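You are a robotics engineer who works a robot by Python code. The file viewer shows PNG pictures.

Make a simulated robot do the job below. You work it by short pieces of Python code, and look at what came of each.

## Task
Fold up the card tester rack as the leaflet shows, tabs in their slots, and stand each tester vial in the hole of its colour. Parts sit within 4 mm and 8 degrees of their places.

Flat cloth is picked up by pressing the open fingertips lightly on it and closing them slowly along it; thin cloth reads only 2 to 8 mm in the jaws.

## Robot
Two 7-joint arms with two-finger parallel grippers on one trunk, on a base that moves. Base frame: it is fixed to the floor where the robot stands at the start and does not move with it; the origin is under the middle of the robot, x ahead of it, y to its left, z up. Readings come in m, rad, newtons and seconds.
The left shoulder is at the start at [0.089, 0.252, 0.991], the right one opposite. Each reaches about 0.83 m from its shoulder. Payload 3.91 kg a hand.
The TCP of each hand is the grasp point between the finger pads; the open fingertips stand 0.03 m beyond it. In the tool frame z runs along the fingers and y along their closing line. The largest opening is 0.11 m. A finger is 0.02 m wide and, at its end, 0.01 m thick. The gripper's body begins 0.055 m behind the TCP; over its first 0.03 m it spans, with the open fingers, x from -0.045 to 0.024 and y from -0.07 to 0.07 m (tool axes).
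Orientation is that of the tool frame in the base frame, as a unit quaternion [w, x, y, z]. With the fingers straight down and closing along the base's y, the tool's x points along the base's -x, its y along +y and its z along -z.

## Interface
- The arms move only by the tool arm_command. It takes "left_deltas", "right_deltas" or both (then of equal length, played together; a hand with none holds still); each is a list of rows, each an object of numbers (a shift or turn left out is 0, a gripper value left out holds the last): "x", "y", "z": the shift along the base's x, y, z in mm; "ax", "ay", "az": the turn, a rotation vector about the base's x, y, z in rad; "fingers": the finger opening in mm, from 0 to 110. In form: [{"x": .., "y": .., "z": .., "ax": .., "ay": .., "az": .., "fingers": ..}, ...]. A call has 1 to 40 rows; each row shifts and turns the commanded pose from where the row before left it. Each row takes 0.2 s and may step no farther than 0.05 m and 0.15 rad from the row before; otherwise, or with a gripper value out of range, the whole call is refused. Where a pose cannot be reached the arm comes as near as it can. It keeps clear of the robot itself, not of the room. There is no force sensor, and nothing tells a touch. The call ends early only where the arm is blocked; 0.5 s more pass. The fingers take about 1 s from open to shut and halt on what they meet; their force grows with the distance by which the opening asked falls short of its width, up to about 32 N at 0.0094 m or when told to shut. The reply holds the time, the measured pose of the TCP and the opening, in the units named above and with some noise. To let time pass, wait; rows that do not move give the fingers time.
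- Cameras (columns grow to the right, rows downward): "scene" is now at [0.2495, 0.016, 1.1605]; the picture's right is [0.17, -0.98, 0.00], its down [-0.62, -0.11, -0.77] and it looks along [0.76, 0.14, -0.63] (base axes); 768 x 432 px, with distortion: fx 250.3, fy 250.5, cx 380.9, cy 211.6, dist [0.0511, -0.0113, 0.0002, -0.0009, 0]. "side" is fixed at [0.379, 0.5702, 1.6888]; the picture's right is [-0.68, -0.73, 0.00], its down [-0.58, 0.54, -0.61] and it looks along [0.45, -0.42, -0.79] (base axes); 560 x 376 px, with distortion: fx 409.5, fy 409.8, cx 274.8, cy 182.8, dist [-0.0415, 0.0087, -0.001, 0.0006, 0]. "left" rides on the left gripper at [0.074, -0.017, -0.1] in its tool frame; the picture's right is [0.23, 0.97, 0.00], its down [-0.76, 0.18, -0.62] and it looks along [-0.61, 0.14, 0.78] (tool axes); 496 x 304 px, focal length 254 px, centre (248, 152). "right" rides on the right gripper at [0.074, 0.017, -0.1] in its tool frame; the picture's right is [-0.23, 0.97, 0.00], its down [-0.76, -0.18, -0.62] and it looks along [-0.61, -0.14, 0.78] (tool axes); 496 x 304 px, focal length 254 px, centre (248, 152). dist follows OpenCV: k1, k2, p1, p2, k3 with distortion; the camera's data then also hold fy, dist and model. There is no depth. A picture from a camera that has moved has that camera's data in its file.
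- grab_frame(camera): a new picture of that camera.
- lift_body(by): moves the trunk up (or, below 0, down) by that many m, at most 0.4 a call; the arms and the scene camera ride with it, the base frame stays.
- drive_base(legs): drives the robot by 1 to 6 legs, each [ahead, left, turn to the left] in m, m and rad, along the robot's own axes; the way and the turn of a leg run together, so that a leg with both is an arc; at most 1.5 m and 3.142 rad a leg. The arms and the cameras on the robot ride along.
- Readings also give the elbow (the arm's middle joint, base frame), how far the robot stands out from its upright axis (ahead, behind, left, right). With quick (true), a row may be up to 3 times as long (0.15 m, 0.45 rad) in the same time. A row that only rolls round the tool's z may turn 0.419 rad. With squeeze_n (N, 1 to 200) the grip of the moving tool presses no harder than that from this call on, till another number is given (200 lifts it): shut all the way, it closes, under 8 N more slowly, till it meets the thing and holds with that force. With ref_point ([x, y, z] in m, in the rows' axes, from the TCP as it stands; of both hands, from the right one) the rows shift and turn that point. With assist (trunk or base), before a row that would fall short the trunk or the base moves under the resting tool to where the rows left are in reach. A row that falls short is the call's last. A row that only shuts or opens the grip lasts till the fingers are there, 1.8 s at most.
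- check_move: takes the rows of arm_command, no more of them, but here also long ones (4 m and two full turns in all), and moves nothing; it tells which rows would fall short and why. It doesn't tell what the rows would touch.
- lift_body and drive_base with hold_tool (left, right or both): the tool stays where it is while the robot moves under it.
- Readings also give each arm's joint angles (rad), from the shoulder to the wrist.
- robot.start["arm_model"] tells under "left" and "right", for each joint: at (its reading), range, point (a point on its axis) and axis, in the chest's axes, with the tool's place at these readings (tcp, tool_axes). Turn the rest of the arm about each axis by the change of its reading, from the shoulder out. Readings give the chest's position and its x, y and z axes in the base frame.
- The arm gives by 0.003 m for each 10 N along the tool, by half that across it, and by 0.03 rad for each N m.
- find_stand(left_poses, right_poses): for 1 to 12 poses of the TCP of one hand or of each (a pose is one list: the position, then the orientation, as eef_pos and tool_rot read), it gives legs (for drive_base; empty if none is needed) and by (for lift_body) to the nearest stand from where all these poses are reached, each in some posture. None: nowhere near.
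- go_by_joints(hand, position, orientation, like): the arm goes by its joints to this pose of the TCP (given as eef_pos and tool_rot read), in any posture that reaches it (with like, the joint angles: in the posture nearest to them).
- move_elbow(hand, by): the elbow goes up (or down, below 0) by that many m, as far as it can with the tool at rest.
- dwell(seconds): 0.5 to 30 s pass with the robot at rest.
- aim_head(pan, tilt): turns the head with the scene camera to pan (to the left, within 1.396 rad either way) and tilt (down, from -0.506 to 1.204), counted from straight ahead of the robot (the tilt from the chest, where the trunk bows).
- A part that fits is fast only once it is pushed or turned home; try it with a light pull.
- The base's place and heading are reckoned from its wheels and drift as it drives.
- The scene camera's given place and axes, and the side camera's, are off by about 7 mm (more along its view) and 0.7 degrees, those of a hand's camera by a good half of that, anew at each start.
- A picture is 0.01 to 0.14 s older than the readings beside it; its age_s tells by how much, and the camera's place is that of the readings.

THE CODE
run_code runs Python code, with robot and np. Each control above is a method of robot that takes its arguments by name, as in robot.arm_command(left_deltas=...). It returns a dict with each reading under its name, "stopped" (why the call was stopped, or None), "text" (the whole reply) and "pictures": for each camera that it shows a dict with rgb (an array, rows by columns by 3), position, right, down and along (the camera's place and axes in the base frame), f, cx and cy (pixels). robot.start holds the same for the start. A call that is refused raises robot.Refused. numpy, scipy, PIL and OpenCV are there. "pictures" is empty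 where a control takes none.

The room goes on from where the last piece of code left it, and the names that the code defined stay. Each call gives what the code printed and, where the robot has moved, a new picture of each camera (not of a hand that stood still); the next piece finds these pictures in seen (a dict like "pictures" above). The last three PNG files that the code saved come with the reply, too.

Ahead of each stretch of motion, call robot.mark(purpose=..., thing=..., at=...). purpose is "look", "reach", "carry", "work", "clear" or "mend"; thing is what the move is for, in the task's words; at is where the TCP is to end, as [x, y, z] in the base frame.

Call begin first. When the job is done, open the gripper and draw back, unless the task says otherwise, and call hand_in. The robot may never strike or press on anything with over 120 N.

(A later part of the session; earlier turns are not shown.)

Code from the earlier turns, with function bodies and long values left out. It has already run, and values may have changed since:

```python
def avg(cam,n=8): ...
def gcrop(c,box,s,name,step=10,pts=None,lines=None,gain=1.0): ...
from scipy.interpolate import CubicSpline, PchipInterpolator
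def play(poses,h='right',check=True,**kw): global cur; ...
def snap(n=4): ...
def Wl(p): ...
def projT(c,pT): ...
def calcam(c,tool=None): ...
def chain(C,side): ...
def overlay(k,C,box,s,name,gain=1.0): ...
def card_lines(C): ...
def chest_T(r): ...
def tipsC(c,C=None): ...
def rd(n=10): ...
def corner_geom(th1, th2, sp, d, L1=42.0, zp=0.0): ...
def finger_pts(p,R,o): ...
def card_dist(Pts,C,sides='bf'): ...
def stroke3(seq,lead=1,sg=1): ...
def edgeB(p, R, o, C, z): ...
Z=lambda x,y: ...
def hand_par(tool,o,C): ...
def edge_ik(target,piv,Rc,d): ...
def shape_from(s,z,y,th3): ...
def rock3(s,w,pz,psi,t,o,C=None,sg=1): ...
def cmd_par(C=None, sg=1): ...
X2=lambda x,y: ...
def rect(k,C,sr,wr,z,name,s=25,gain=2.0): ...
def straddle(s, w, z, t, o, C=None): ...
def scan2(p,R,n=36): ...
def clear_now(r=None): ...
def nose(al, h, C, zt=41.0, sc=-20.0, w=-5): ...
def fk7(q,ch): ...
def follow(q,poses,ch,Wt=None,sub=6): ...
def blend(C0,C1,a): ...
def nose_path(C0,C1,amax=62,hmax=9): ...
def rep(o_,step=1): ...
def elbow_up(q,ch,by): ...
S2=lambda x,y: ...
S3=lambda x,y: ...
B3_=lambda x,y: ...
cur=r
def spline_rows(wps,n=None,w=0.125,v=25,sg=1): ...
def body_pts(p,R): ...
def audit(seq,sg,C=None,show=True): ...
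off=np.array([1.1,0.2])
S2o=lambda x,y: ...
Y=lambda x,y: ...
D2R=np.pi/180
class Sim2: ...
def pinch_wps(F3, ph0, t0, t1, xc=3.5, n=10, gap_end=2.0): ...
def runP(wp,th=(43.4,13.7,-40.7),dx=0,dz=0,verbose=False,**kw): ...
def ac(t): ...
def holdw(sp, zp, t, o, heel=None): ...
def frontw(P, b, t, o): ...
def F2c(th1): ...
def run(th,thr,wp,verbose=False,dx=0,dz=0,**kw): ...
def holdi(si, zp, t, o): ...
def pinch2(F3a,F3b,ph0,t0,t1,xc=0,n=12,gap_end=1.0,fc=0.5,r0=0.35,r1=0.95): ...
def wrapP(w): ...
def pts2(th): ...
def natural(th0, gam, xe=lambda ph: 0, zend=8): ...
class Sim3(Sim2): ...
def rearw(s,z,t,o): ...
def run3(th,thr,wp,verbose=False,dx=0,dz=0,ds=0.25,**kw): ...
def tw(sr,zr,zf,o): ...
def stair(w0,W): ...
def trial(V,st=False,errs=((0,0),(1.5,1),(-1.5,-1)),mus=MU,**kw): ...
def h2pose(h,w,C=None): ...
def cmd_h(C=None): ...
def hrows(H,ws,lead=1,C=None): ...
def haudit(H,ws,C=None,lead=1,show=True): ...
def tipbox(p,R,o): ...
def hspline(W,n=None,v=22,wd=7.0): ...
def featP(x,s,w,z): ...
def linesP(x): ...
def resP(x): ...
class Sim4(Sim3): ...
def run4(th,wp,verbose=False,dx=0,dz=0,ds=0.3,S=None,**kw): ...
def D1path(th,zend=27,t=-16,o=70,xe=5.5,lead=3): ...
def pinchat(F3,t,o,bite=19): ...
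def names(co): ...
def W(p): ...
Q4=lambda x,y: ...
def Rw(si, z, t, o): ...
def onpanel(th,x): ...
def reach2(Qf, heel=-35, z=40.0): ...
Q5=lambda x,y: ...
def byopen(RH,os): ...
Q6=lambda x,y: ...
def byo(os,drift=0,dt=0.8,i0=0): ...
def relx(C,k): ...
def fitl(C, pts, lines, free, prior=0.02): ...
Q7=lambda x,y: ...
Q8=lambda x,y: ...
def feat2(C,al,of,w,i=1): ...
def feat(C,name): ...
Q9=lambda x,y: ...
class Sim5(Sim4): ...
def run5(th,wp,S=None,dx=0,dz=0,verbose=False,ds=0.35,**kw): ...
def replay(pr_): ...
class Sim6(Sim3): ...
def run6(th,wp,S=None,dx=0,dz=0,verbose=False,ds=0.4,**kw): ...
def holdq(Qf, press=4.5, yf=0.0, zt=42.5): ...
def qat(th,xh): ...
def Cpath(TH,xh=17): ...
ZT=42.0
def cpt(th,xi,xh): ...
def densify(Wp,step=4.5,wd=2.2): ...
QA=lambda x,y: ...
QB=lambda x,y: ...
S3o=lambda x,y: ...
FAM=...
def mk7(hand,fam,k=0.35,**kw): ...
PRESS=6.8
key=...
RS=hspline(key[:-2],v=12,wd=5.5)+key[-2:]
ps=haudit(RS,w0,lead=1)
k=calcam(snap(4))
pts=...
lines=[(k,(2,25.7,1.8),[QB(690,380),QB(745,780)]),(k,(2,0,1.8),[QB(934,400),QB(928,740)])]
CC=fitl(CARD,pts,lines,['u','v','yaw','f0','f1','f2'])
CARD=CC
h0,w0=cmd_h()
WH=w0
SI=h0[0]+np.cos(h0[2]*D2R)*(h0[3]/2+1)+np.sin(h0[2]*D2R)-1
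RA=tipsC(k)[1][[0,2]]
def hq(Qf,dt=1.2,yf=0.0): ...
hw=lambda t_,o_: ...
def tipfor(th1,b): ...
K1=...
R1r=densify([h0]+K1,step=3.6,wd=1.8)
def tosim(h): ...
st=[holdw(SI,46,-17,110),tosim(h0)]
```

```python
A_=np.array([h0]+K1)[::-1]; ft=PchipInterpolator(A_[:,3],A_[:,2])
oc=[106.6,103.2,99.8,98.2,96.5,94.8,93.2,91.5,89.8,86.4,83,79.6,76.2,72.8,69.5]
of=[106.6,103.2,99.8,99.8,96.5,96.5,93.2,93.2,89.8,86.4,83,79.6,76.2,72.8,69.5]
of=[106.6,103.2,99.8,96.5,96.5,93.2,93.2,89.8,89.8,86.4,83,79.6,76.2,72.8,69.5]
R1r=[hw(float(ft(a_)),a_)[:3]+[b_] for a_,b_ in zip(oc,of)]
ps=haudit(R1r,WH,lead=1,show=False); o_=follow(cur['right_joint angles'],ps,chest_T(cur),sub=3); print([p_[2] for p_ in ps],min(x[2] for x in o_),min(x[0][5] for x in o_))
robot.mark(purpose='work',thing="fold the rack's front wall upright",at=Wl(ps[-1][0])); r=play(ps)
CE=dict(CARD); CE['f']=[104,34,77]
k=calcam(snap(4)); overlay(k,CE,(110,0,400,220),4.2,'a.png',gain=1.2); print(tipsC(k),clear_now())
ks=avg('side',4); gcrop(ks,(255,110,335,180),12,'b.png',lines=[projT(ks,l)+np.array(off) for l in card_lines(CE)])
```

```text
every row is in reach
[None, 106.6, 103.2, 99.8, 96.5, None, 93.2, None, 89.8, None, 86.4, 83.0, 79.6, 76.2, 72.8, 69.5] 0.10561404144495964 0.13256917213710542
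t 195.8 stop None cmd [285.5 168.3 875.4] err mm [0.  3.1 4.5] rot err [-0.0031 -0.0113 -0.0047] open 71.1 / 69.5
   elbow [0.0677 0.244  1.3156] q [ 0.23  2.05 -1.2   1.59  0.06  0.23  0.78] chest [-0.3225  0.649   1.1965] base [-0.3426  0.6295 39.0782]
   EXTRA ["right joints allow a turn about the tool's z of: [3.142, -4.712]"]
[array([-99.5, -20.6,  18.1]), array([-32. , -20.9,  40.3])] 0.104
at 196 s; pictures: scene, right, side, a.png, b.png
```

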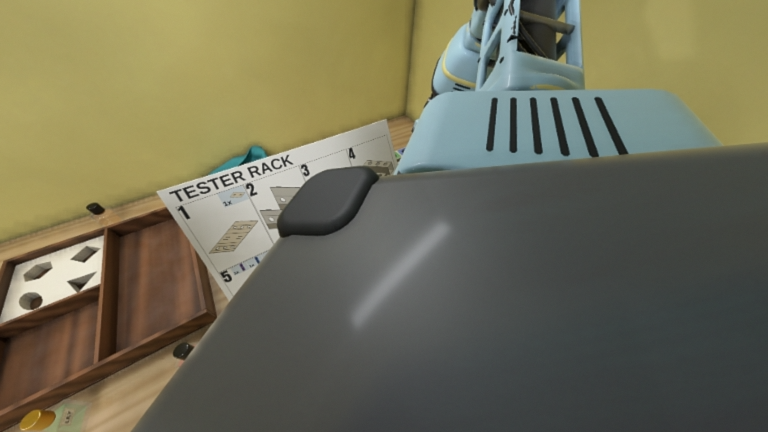

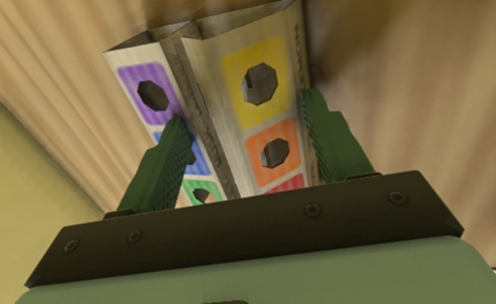

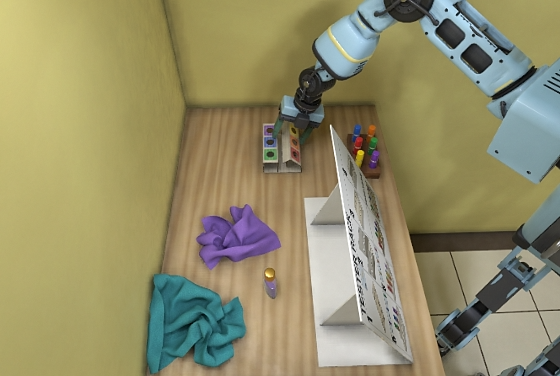

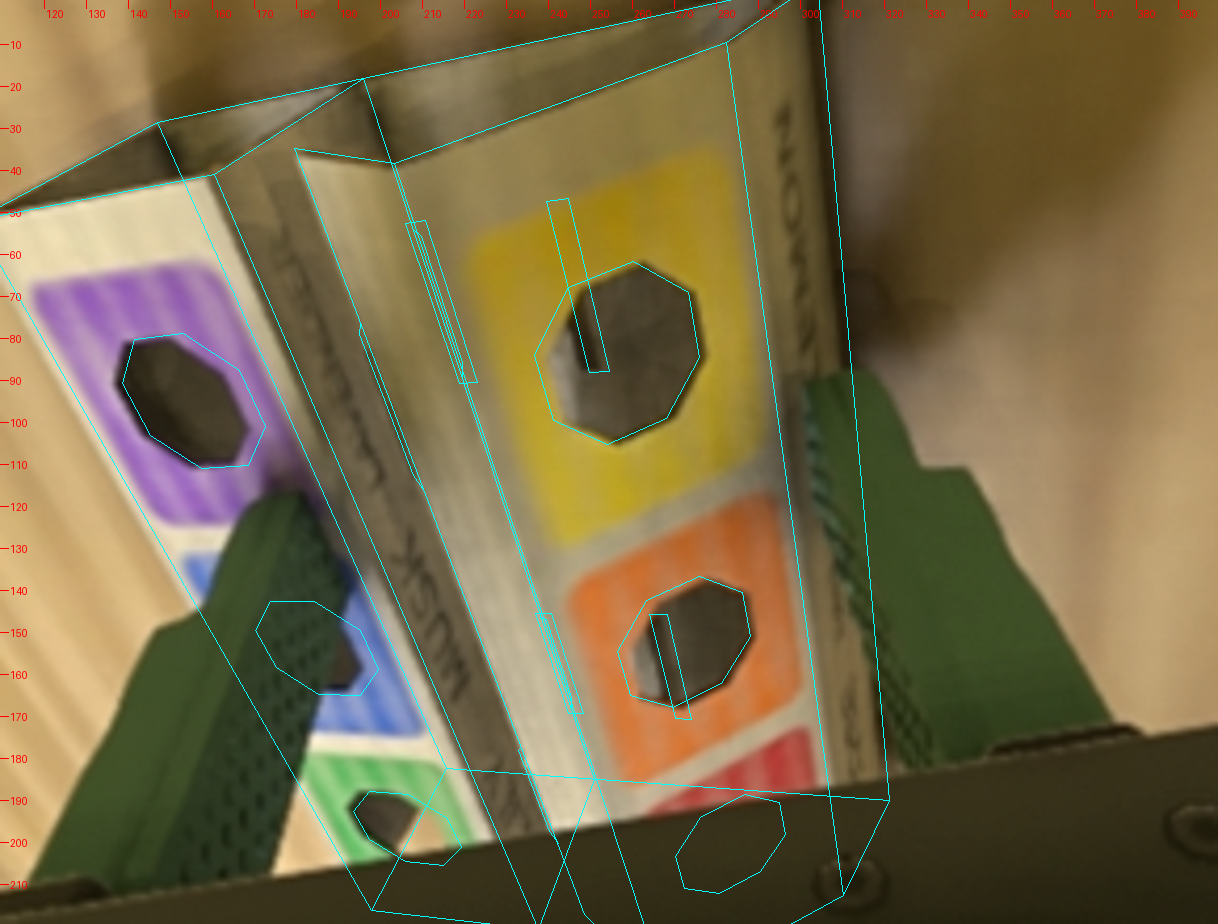

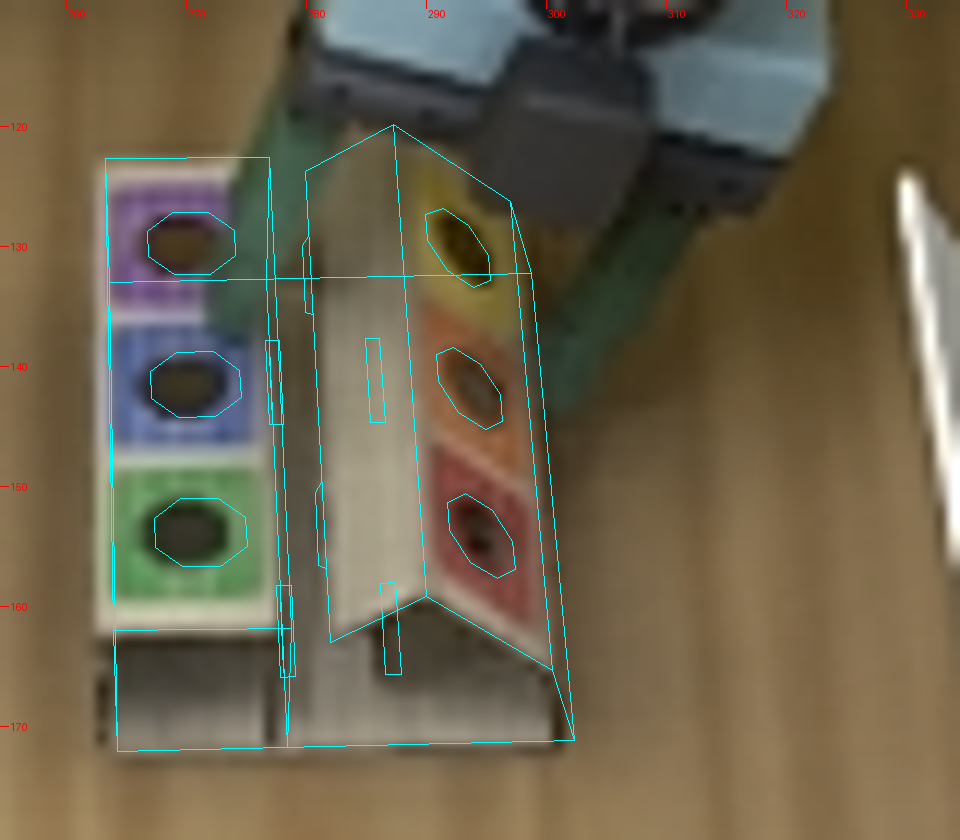

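```python
pts=[(k,('x',20,1.8,-45.8,1),QA(628,353)),(k,('x',20,1.8,0,1),QA(693,641)),(k,('x',25.7,1.8,-74.7,2),QA(297,155)),(k,('x',0,1.8,-74.7,2),QA(400,173)),(k,('b','hole',-45.8),QA(184,402)),(ks,('x',25.7,1.8,74.7,2),S2o(333,638)),(ks,('x',0,1.8,74.7,2),S2o(425,595))]
CD=fitl(CE,pts,[(k,(0,0,1.8),[QA(812,10),QA(885,780)])],['u','v','yaw','f0','f1','f2']); print(np.round(chain(CD,'f')[0],1),tipsC(k,CD),relx(CD,k))
dU=CD['u']-CARD['u']; CARD=CD; h0,w0=cmd_h(); WH=w0; SI=h0[0]+np.cos(h0[2]*D2R)*(h0[3]/2+1)+np.sin(h0[2]*D2R)-1; RA=np.array([tipsC(k)[1][0],41.2]); print(np.round(h0,1),SI,RA,dU)
def hq(Qf,dt=0.8,do=0.0):
    d_=RA-np.array(Qf,float); L_=np.hypot(*d_); t_=-np.degrees(np.arctan2(d_[1],d_[0])); return holdw(SI,ZT-PRESS,t_+dt,L_+do)
def tosim(h): return holdw(RA[0],42.5-5.6,h[2]-0.8-1.0*0,h[3])
PK=[hq((-97,17.5),do=-2.1),hq((-94,16),do=-2.5)]
for q in PK: print(np.round(q,1))
PK=[hw(-19.3,66.3),hw(-21.3,63.1)]
TR=[hw(-19.6,66.5),hw(-17,70),hw(-14.5,70),hw(-12,70),hw(-9.5,70),hw(-7.5,66.5),hw(-6.3,63),hw(-6.3,59.7),hw(-7.5,56.6),hw(-9.5,56.6),hw(-11.3,56.6)]
BS={}
for fam in 'acd':
    for mt in (0.35,0.8):
        W0=[holdw(RA[0],46,-17,111.5),holdw(RA[0],42.5-5.6,-19,111.5)]+[holdw(RA[0],42.5-5.6,h[2]-1.2,h[3]+1) for h in R1r]
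        S=mk7(W0[0],fam,mt=mt,mp=1.3,mtab=.35); S=run6(None,W0,S=S); a0=np.round(S.x[3:6]/D2R).astype(int); S=run6(None,[tosim(h) for h in PK],S=S); a1=np.round(S.x[3:6]/D2R).astype(int); tp=np.round(S.tabpos(),1)
        S=run6(None,[tosim(h) for h in TR],S=S); O_,A_=S.frames(); BS[fam,mt]=S
        print(fam,mt,a0,a1,tp,'->',S.st(),'y %.1f'%(A_[2].T@(O_[4]-O_[2]))[0],np.round(O_[4],1),S.con())
S.draw('a.png',idx=list(range(len(S.log)-12,len(S.log))),cols=6,sc=1.7,box=(-125,-8,5,80))
```

```text
fit {'u': 362.9, 'v': 192.4, 'yaw': -0.2, 'f0': 93.5, 'f1': 50.2, 'f2': 72.2} res [ 1.9  1.8  1.3  1.8 -0.6 -1.1 -2.5 -1.5 -0.6  1.3 -0.6  0.9 -0.3  0.6  0.9 -0.4]
[[-104.4    0. ]
 [-102.8   25.6]
 [ -71.3   48.7]
 [ -50.5   33.6]] [array([-101.7,  -21.3,   18.1]), array([-34.1, -21.5,  40.3])] [(-6.7, -42.6), (35.0, 15.0)]
[-68.3  24.6 -17.5  69.5] -35.46683902644907 [-34.1  41.2] 2.1909673605613875
[-65.7  23.9 -19.8  65.1]
[-64.   23.2 -22.   62.5]
a 0.35 [99 32 76] [123  31  88] [-41.6  15. ] -> ds  -0.0 dz -0.2 b -0.0 th [87 86 76] o 57.1 tab [-56.3   4.1] y 16.0 [-89.9  29.7] b0-table:7.8 b1-table:9.2 Fp2-L2:3.0 Rp1-tt:13.7
a 0.8 [100  32  76] [123  31  88] [-41.6  14.9] -> ds  -0.0 dz -0.2 b -0.0 th [89 85 76] o 57.2 tab [-55.5   4.3] y 15.5 [-89.9  29.7] b0-table:8.2 b1-table:8.9 Fp2-L2:3.2 Rp1-tt:13.6
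c 0.35 [101  29  76] [125  29  90] [-41.7  13.8] -> ds  -0.0 dz -0.2 b  0.0 th [91 80 76] o 57.1 tab [-53.7   6. ] y 14.6 [-89.7  29.7] b0-table:8.8 b1-table:8.5 Fp2-L2:3.8 Rp1-tt:13.1
c 0.8 [101  29  76] [124  29  90] [-41.7  14.3] -> ds  -0.0 dz -0.2 b  0.0 th [90 82 76] o 57.0 tab [-54.3   5.4] y 15.0 [-89.7  29.7] b0-table:8.7 b1-table:8.5 Fp2-L2:3.6 Rp1-tt:13.3
d 0.35 [99 29 76] [123  27  89] [-41.6  18.1] -> ds  -0.0 dz -0.2 b -0.0 th [80 94 76] o 57.3 tab [-59.8   3.3] y 19.2 [-90.   29.6] b0-table:7.2 b1-table:9.6 Fp2-L2:2.2 Rp1-tt:14.5
d 0.8 [100  29  76] [123  26  89] [-41.6  18.8] -> ds  -0.0 dz -0.2 b -0.0 th [85 89 76] o 57.4 tab [-57.6   3.3] y 16.9 [-90.   29.6] b0-table:7.7 b1-table:9.3 Fp2-L2:2.6 Rp1-tt:14.1
at 196 s; pictures: a.png
```

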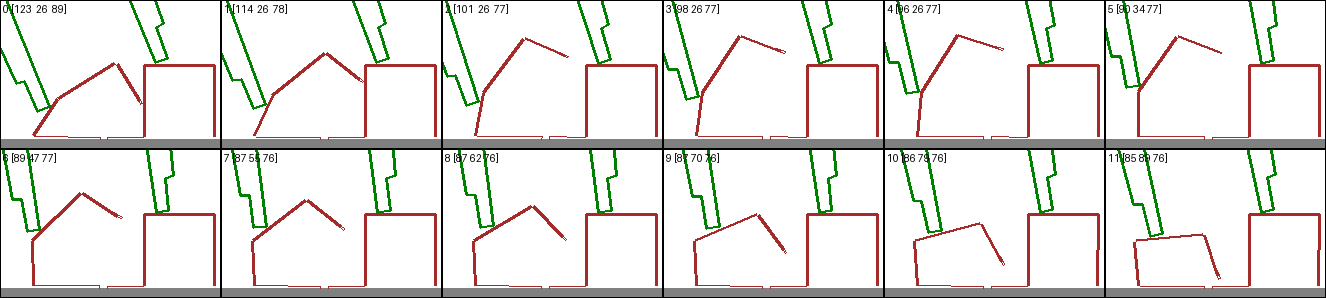

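```python
TR=[hw(-19.6,66.5),hw(-17,70),hw(-14.5,70),hw(-12,70),hw(-9.5,70),hw(-7.5,66.5),hw(-6.5,63),hw(-6.6,59.7),hw(-8,59.7),hw(-9.2,59.7)]
pk2=list(PK[-1]); pk2[1]+=0.05
Wp=PK+[pk2]+TR
for key,S0 in BS.items():
    pass
ps=haudit(Wp,WH,lead=1,show=False); o_=follow(cur['right_joint angles'],ps,chest_T(cur),sub=3); print([p_[2] for p_ in ps],min(x[2] for x in o_),min(x[0][5] for x in o_))
robot.mark(purpose='work',thing="fold the front flap down toward its slots",at=Wl(ps[-1][0])); r=play(ps)
CE=dict(CARD); CE['f']=[82,82,77]
k=calcam(snap(6)); overlay(k,CE,(150,0,350,200),5.5,'a.png',gain=1.2); print(tipsC(k),clear_now())
ks=avg('side',6); gcrop(ks,(260,135,320,180),18,'b.png',lines=[projT(ks,l)+np.array(off) for l in card_lines(CE)],gain=1.2)
```

```text
every row is in reach
[None, 66.3, 63.1, None, 66.5, 70.0, None, None, None, 66.5, 63.0, 59.7, None] 0.09701839341237811 0.1768820034473528
t 198.8 stop None cmd [293.3 168.3 882.1] err mm [-1.2  2.1  5.8] rot err [-0.0017 -0.0175 -0.0006] open 60.3 / 59.7
   elbow [0.0945 0.2732 1.3122] q [ 0.    2.08 -1.06  1.47  0.04  0.44  0.89] chest [-0.3224  0.6494  1.1965] base [-0.3427  0.6296 39.0782]
   EXTRA ["right joints allow a turn about the tool's z of: [2.793, -4.712]"]
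[array([-95.1, -22.3,  30.8]), array([-35.7, -22.3,  41.5])] 0.098
at 199 s; pictures: scene, right, side, a.png, b.png
```

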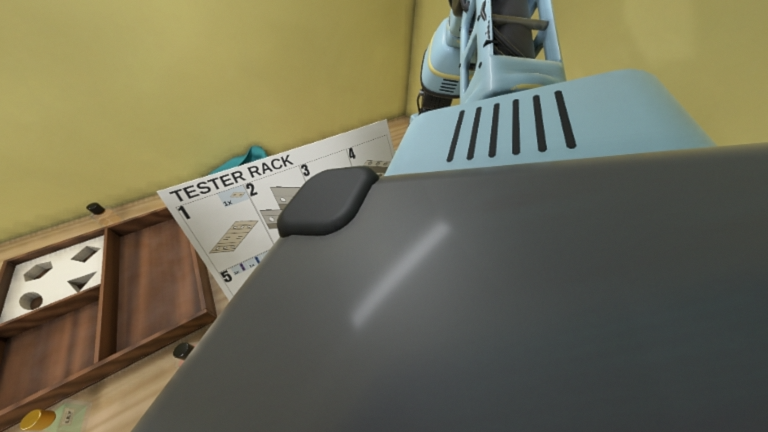

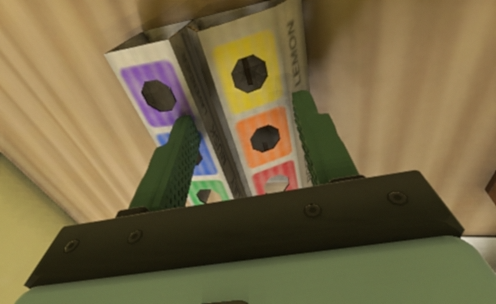

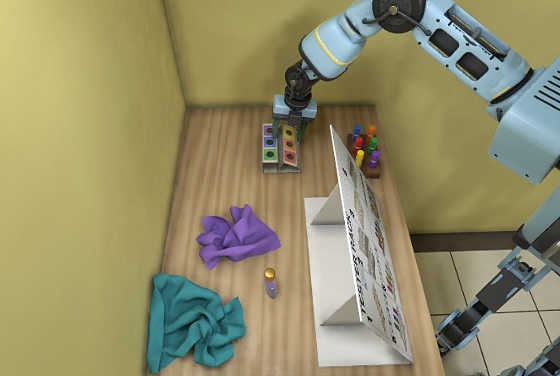

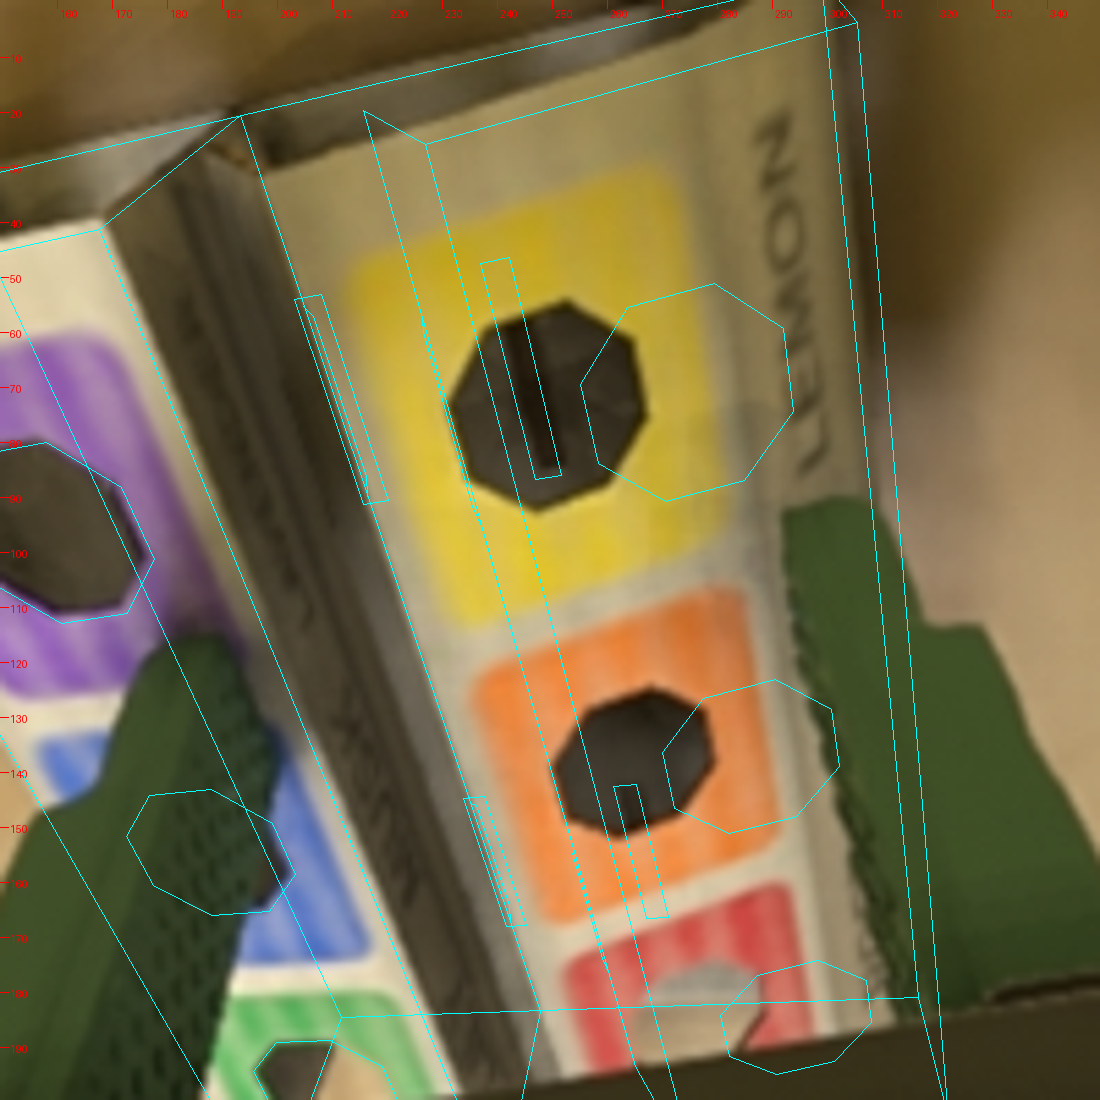

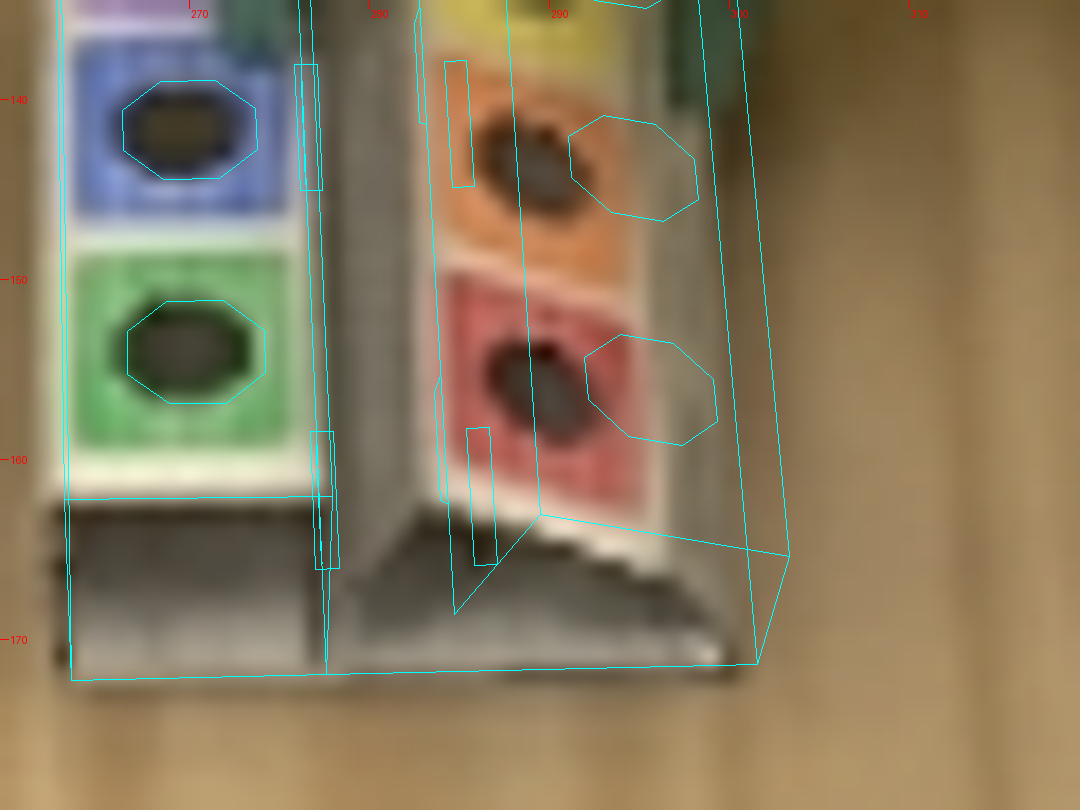

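```python
QC=lambda x,y:(150+x/5.5,y/5.5); S4o=lambda x,y:(260+x/18-off[0],135+y/18-off[1])
CE['f']=[120,38,80]
pts=[(k,('x',20,0.9,-45.8,1),QC(548,405)),(k,('x',20,0.9,0,1),QC(635,762)),(k,('x',25.7,0.9,-74.7,2),QC(203,150)),(k,('x',0,0.9,-74.7,2),QC(262,178)),(k,('f','slot',-31),QC(545,440)),
 (ks,('x',20,0.9,0,1),S4o(537,168)),(ks,('x',20,0.9,45.8,1),S4o(545,392)),(ks,('x',0,0.9,74.7,2),S4o(425,500)),(ks,('x',0,0.9,74.7,1),S4o(668,573)),(ks,('x',25.7,0.9,74.7,2),S4o(340,597)),(ks,('f',0,74.7),S4o(738,668))]
CF=fitl(CE,pts,[(k,(0,0,0.9),[QC(822,10),QC(862,470)])],['u','v','yaw','f0','f1','f2']); print(np.round(chain(CF,'f')[0],1),tipsC(k,CF))
gcrop(ks,(260,135,320,180),18,'b.png',lines=[projT(ks,l)+np.array(off) for l in card_lines(CF)],gain=1.5)
gcrop(k,(150,0,270,110),9,'a.png',gain=2.0)
```

```text
fit {'u': 363.0, 'v': 192.9, 'yaw': 0.2, 'f0': 116.2, 'f1': 45.6, 'f2': 73.3} res [-0.3  1.6 -0.5  0.1 -0.1 -0.4  0.4 -0.1 -2.  -0.5 -0.3 -0.2  0.2 -0.3  0.4  0.6  1.  -1.  -0.4  0.4  0.7 -0.8  0.3  1.5]
[[-104.4    0. ]
 [ -93.1   23. ]
 [ -56.    35.2]
 [ -41.3   14.1]] [array([-95.3, -22.1,  30.8]), array([-36. , -22.5,  41.5])]
at 199 s; pictures: b.png, a.png
```

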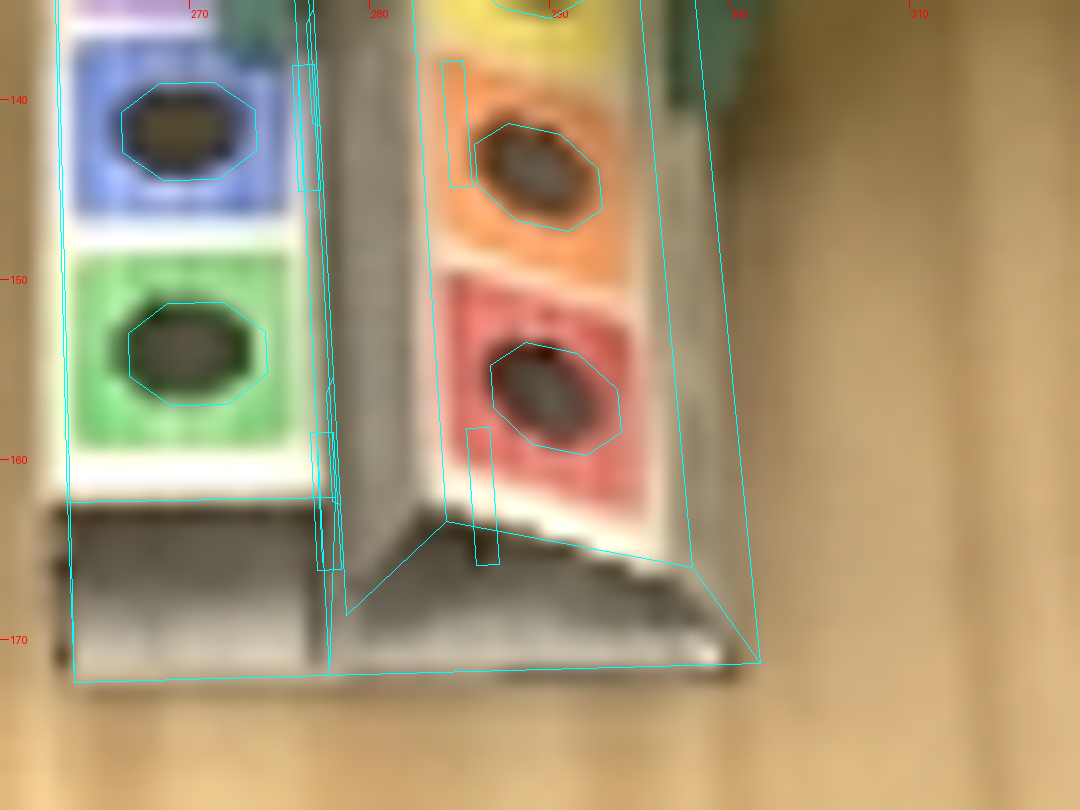

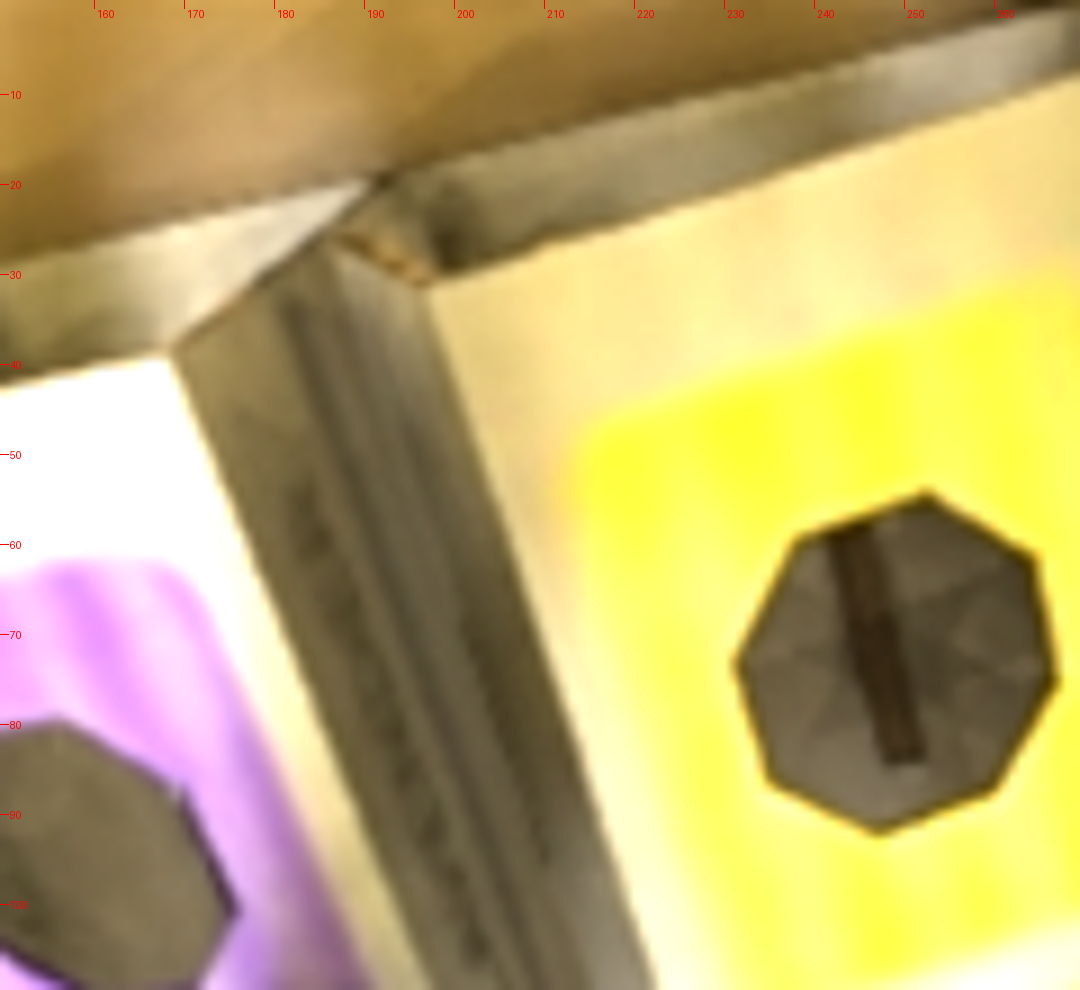

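```python
CARD=CF
FAM={'p':dict(kk=(1,1,.67),fr=(314,14,2),yv=(400,28,22),hv=(.53,.53,.53)),'q':dict(kk=(1,2,.7),fr=(380,4,2),yv=(400,8,22),hv=(.53,.53,.53)),'r':dict(kk=(1,.5,.25),fr=(260,14,2),yv=(400,28,22),hv=(.53,.53,.53))}
def mk8(hand,fam,k=0.35,th=(113.5,47,78),**kw):
    S=Sim6(th,hand,fam=fam,k=k,**kw); S.thr[0]=110*D2R; S.eta[0]=0; S.thr[2]=74*D2R; S.eta[2]=0; return S
# in my model the slot lies 1 mm nearer the tube than the upright wall and the tube wall is at -41; real free gap is about the same
def rw(sr,zr,t,o): return rearw(sr,zr,t,o)
def tryL(Wp,verbose=False,errs=((0,0),(1,1),(-1,-1)),fams='pqr',mus=((.45,1.0,.35,.3),(.9,1.5,.35,.5))):
    for fam in fams:
        for mt,mp,mtab,mc in mus:
            out=[]
            for dx,dz in errs:
                S=mk8([Wp[0][0]+dx,Wp[0][1]+dz,Wp[0][2],Wp[0][3]],fam,mt=mt,mp=mp,mtab=mtab,mc=mc,sq=32); S=run6(None,Wp,S=S,dx=dx,dz=dz,ds=0.25,verbose=verbose)
                out.append('%s %s b%.0f ds%.0f F%.0f %s'%(np.round(S.x[3:6]/D2R).astype(int),np.round(S.tabpos(),1),S.x[2]/D2R,S.x[0]+104.4,S.Fmax,S.slots[:1]))
            print(fam,mt,' | '.join(out))
    return S
LW=[rw(-53.5,47,-12,62),rw(-53.5,34,-13,62),rw(-53,26,-13,62),rw(-53,19,-13,60),rw(-53,16,-13,56),rw(-54,15.5,-13,53),rw(-55.5,14.5,-12,50),rw(-57,12,-9,47),rw(-59,9,-5.5,44),rw(-61,7,-3,41),rw(-62,5,-1,38),rw(-62,3,0,38)]
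S=tryL(LW,True,errs=((0,0),),fams='p',mus=((.45,1.0,.35,.3),)); S.draw('a.png',cols=4,sc=2.4,box=(-125,-8,5,70)); tryL(LW)
```

```text
[-83.8  40.6 -12.   62. ] ds   0.0 dz -0.0 b -0.0 th [114  47  77] o 62.0 tab [-41.6  13.7] 
[-83.7  27.  -13.   62. ] ds   0.0 dz -0.0 b -0.0 th [114  47  77] o 62.0 tab [-41.6  13.7] 
[-83.2  19.  -13.   62. ] ds  -2.4 dz -0.0 b  0.0 th [114  48  83] o 62.0 tab [-44.4  11.4] b0-table:0.2 b1-table:0.2 Rp1-L3:0.2
[-82.2  12.3 -13.   60. ] ds  -2.9 dz -0.0 b -0.0 th [114  48  91] o 60.0 tab [-48.    9.8] b0-table:0.7 b1-table:1.1 t0-Rs3:0.3 t0-Rs4:0.3 Rp1-L3:0.2 Rp4-tw:0.3 Rp4-tt:0.3
[-80.3   9.7 -13.   56. ] ds  -2.1 dz -0.0 b -0.0 th [113  49  95] o 56.1 tab [-49.9   8.5] b0-table:0.9 b1-table:1.2 a3-Rpad:2.2 Rp1-L3:0.2 Rp4-tw:2.1
[-79.8   9.5 -13.   53. ] ds  -2.4 dz -0.1 b  0.1 th [113  50  95] o 54.4 tab [-50.1   8.2] b0-table:2.4 a3-Rpad:5.4 Fp1-L1:4.5 Rp1-L3:0.2 Rp4-tw:0.8
[-80.    9.3 -12.   50. ] ds  -1.0 dz -0.1 b  3.9 th [110  60  93] o 51.8 tab [-52.7   3.8] b0-table:2.2 a3-Rpad:7.1 Fp1-L1:5.8 Rp1-L3:0.2 Rp4-tw:1.6
[-80.2   8.3  -9.   47. ] ds   0.0 dz -0.2 b  5.8 th [108  67  92] o 49.3 tab [-55.3  -0. ] b0-table:2.5 a3-Rpad:7.1 Fp1-L1:7.0 Rp1-L3:1.1 Ti-sl1:2.0
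[-80.9   6.9  -5.5  44. ] ds   0.9 dz -0.1 b  2.1 th [99 77 90] o 46.6 tab [-58.9  -0. ] b0-table:1.8 a3-Rpad:7.4 Fp1-L1:8.6 Rp1-L3:1.1 Ti-sl1:2.2
[-81.5   5.9  -3.   41. ] ds   1.9 dz -0.0 b -0.0 th [93 84 90] o 44.1 tab [-62.   -0.1] b0-table:1.2 b1-table:1.3 a3-Rpad:7.7 Fp1-L1:10.7 Rp1-L3:2.6 To-sl1:2.5 s1-tf:3.1
[-81.    4.7  -1.   38. ] ds   3.6 dz -0.1 b  1.0 th [90 89 91] o 42.3 tab [-64.6  -2. ] b0-table:4.5 e1-Fpad:4.7 a3-Rpad:12.7 Fp1-L1:10.5 Rp1-L3:1.1 Ei-base:1.0 Eo-base:1.6
[-81.   3.   0.  38.] ds   3.7 dz -0.1 b  0.3 th [91 89 91] o 42.2 tab [-64.8  -2. ] b0-table:3.3 e1-Fpad:6.2 a3-Rpad:13.0 Fp1-L1:8.5 Rp1-L3:1.0 Ei-base:0.6 Eo-base:1.4 Ti-table:2.6 To-table:3.2
p 0.45 [91 89 91] [-64.8  -2. ] b0 ds4 F15 [-1]
p 0.45 [91 89 91] [-64.8  -2. ] b0 ds4 F15 [-1] | [91 89 91] [-64.7  -2. ] b0 ds5 F13 [-1] | [91 89 91] [-64.7  -2. ] b0 ds3 F17 [-1]
p 0.9 [ 82 133 -29] [-48.5   0.8] b0 ds10 F32 [] | [88 99 50] [-50.9  -2. ] b-1 ds2 F45 [] | [ 83 134 -33] [-48.5   0.8] b0 ds9 F20 []
q 0.45 [98 79 94] [-60.9  -0.1] b0 ds1 F23 [] | [102  74  94] [-59.5  -0.2] b0 ds0 F25 [] | [96 80 94] [-61.9  -0.1] b0 ds0 F23 []
q 0.9 [ 87 103  41] [-49.1  -1.9] b-1 ds1 F43 [] | [91 94 57] [-51.3  -1.9] b-0 ds1 F45 [] | [ 84 133 -31] [-48.1   0.8] b0 ds9 F30 []
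r 0.45 [91 89 91] [-64.8  -2. ] b0 ds4 F17 [-1] | [90 90 91] [-64.9  -2. ] b0 ds5 F14 [-1] | [90 90 91] [-64.9  -2. ] b0 ds3 F16 [-1]
r 0.9 [ 82 134 -32] [-48.7   0.9] b0 ds11 F15 [] | [ 83 131 -28] [-47.6   0.8] b0 ds11 F14 [] | [ 84 134 -36] [-48.7   0.9] b0 ds9 F10 []
at 199 s; pictures: a.png
```

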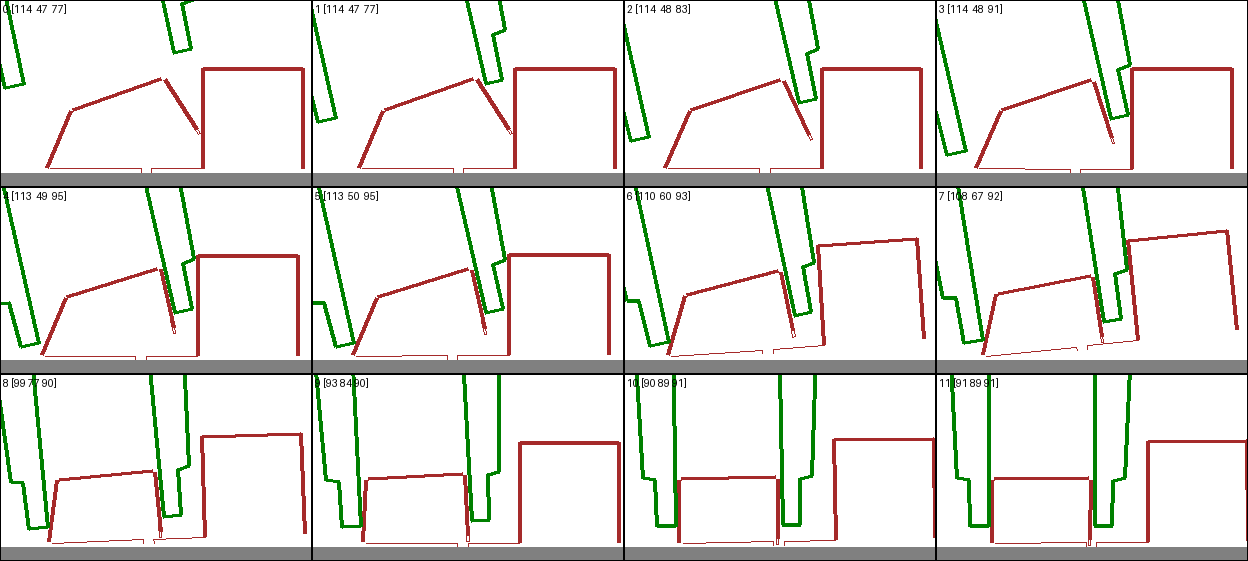

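```python
import time, inspect
k=calcam(snap(4)); ks=avg('side',4)
from PIL import Image
print(type(k), k.keys() if hasattr(k,'keys') else None)
Image.fromarray(np.clip(k['rgb'],0,255).astype(np.uint8)).resize((1488,912),Image.BICUBIC).save('a.png')
Image.fromarray(np.clip(ks['rgb'],0,255).astype(np.uint8)).resize((1680,1128),Image.BICUBIC).save('b.png')
print(CARD)
print(cmd_h())
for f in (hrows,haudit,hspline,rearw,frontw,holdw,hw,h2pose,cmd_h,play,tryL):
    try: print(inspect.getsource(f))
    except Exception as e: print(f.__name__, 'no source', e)
```

```text
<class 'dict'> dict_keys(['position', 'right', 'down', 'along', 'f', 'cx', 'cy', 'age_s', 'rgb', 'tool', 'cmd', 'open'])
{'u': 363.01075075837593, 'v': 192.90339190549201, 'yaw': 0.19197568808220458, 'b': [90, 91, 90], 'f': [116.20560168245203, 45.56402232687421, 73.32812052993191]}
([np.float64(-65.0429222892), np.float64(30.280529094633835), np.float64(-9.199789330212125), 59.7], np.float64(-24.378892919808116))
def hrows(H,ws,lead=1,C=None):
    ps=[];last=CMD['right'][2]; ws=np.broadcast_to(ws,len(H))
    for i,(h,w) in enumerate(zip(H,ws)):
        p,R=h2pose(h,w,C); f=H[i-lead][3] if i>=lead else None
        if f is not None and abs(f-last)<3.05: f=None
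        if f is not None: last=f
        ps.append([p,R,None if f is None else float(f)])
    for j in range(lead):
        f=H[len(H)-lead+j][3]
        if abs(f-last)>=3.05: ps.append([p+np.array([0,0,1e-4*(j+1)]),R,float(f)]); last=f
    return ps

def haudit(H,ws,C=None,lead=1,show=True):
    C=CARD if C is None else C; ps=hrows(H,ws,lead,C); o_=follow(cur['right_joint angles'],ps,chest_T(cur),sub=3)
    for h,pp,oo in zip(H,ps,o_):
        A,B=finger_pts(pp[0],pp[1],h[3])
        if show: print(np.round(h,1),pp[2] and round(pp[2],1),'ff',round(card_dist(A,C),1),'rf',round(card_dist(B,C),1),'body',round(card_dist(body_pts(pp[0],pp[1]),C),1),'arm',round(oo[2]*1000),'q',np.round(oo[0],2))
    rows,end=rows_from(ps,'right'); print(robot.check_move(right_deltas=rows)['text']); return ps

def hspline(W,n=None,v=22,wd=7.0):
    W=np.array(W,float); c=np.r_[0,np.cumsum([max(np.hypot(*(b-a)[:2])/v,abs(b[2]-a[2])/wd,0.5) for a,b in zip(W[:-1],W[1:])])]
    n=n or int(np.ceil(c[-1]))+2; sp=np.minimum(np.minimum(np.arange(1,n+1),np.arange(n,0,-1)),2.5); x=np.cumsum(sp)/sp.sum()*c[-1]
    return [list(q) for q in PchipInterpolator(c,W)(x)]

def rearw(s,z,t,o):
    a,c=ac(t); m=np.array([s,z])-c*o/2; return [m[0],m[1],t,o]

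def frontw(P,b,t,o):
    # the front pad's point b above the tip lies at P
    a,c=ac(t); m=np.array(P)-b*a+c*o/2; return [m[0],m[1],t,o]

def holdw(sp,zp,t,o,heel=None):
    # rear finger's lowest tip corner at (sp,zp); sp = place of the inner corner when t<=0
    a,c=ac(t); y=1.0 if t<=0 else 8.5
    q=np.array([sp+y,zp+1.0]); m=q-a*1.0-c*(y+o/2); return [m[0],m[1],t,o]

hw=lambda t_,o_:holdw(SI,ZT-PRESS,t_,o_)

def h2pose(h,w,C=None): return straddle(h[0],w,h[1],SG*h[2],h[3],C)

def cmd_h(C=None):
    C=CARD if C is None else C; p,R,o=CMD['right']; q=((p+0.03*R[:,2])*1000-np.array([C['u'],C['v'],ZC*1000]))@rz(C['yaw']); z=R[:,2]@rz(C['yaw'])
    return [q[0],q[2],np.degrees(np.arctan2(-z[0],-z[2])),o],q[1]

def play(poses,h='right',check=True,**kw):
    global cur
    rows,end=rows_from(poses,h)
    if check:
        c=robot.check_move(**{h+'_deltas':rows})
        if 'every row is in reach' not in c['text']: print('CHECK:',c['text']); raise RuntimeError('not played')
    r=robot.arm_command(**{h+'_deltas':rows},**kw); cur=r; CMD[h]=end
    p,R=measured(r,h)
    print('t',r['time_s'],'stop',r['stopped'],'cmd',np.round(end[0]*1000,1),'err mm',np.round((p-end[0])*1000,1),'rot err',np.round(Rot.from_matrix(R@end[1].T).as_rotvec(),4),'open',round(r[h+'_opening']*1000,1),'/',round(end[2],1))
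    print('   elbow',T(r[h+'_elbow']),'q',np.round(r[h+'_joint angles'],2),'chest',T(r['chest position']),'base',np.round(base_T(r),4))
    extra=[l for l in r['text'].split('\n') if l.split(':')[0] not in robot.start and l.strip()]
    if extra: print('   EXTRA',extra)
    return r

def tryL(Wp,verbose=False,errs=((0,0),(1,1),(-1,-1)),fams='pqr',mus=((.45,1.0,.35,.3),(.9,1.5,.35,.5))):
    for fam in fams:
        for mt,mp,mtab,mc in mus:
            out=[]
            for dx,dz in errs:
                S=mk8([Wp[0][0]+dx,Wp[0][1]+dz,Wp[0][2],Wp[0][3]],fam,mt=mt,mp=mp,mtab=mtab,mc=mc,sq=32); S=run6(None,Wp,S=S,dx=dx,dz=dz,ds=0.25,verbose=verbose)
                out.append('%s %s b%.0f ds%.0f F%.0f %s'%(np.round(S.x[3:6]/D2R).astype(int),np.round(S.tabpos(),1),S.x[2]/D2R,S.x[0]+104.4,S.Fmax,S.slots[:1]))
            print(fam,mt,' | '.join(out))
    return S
at 199 s; pictures: a.png, b.png
```

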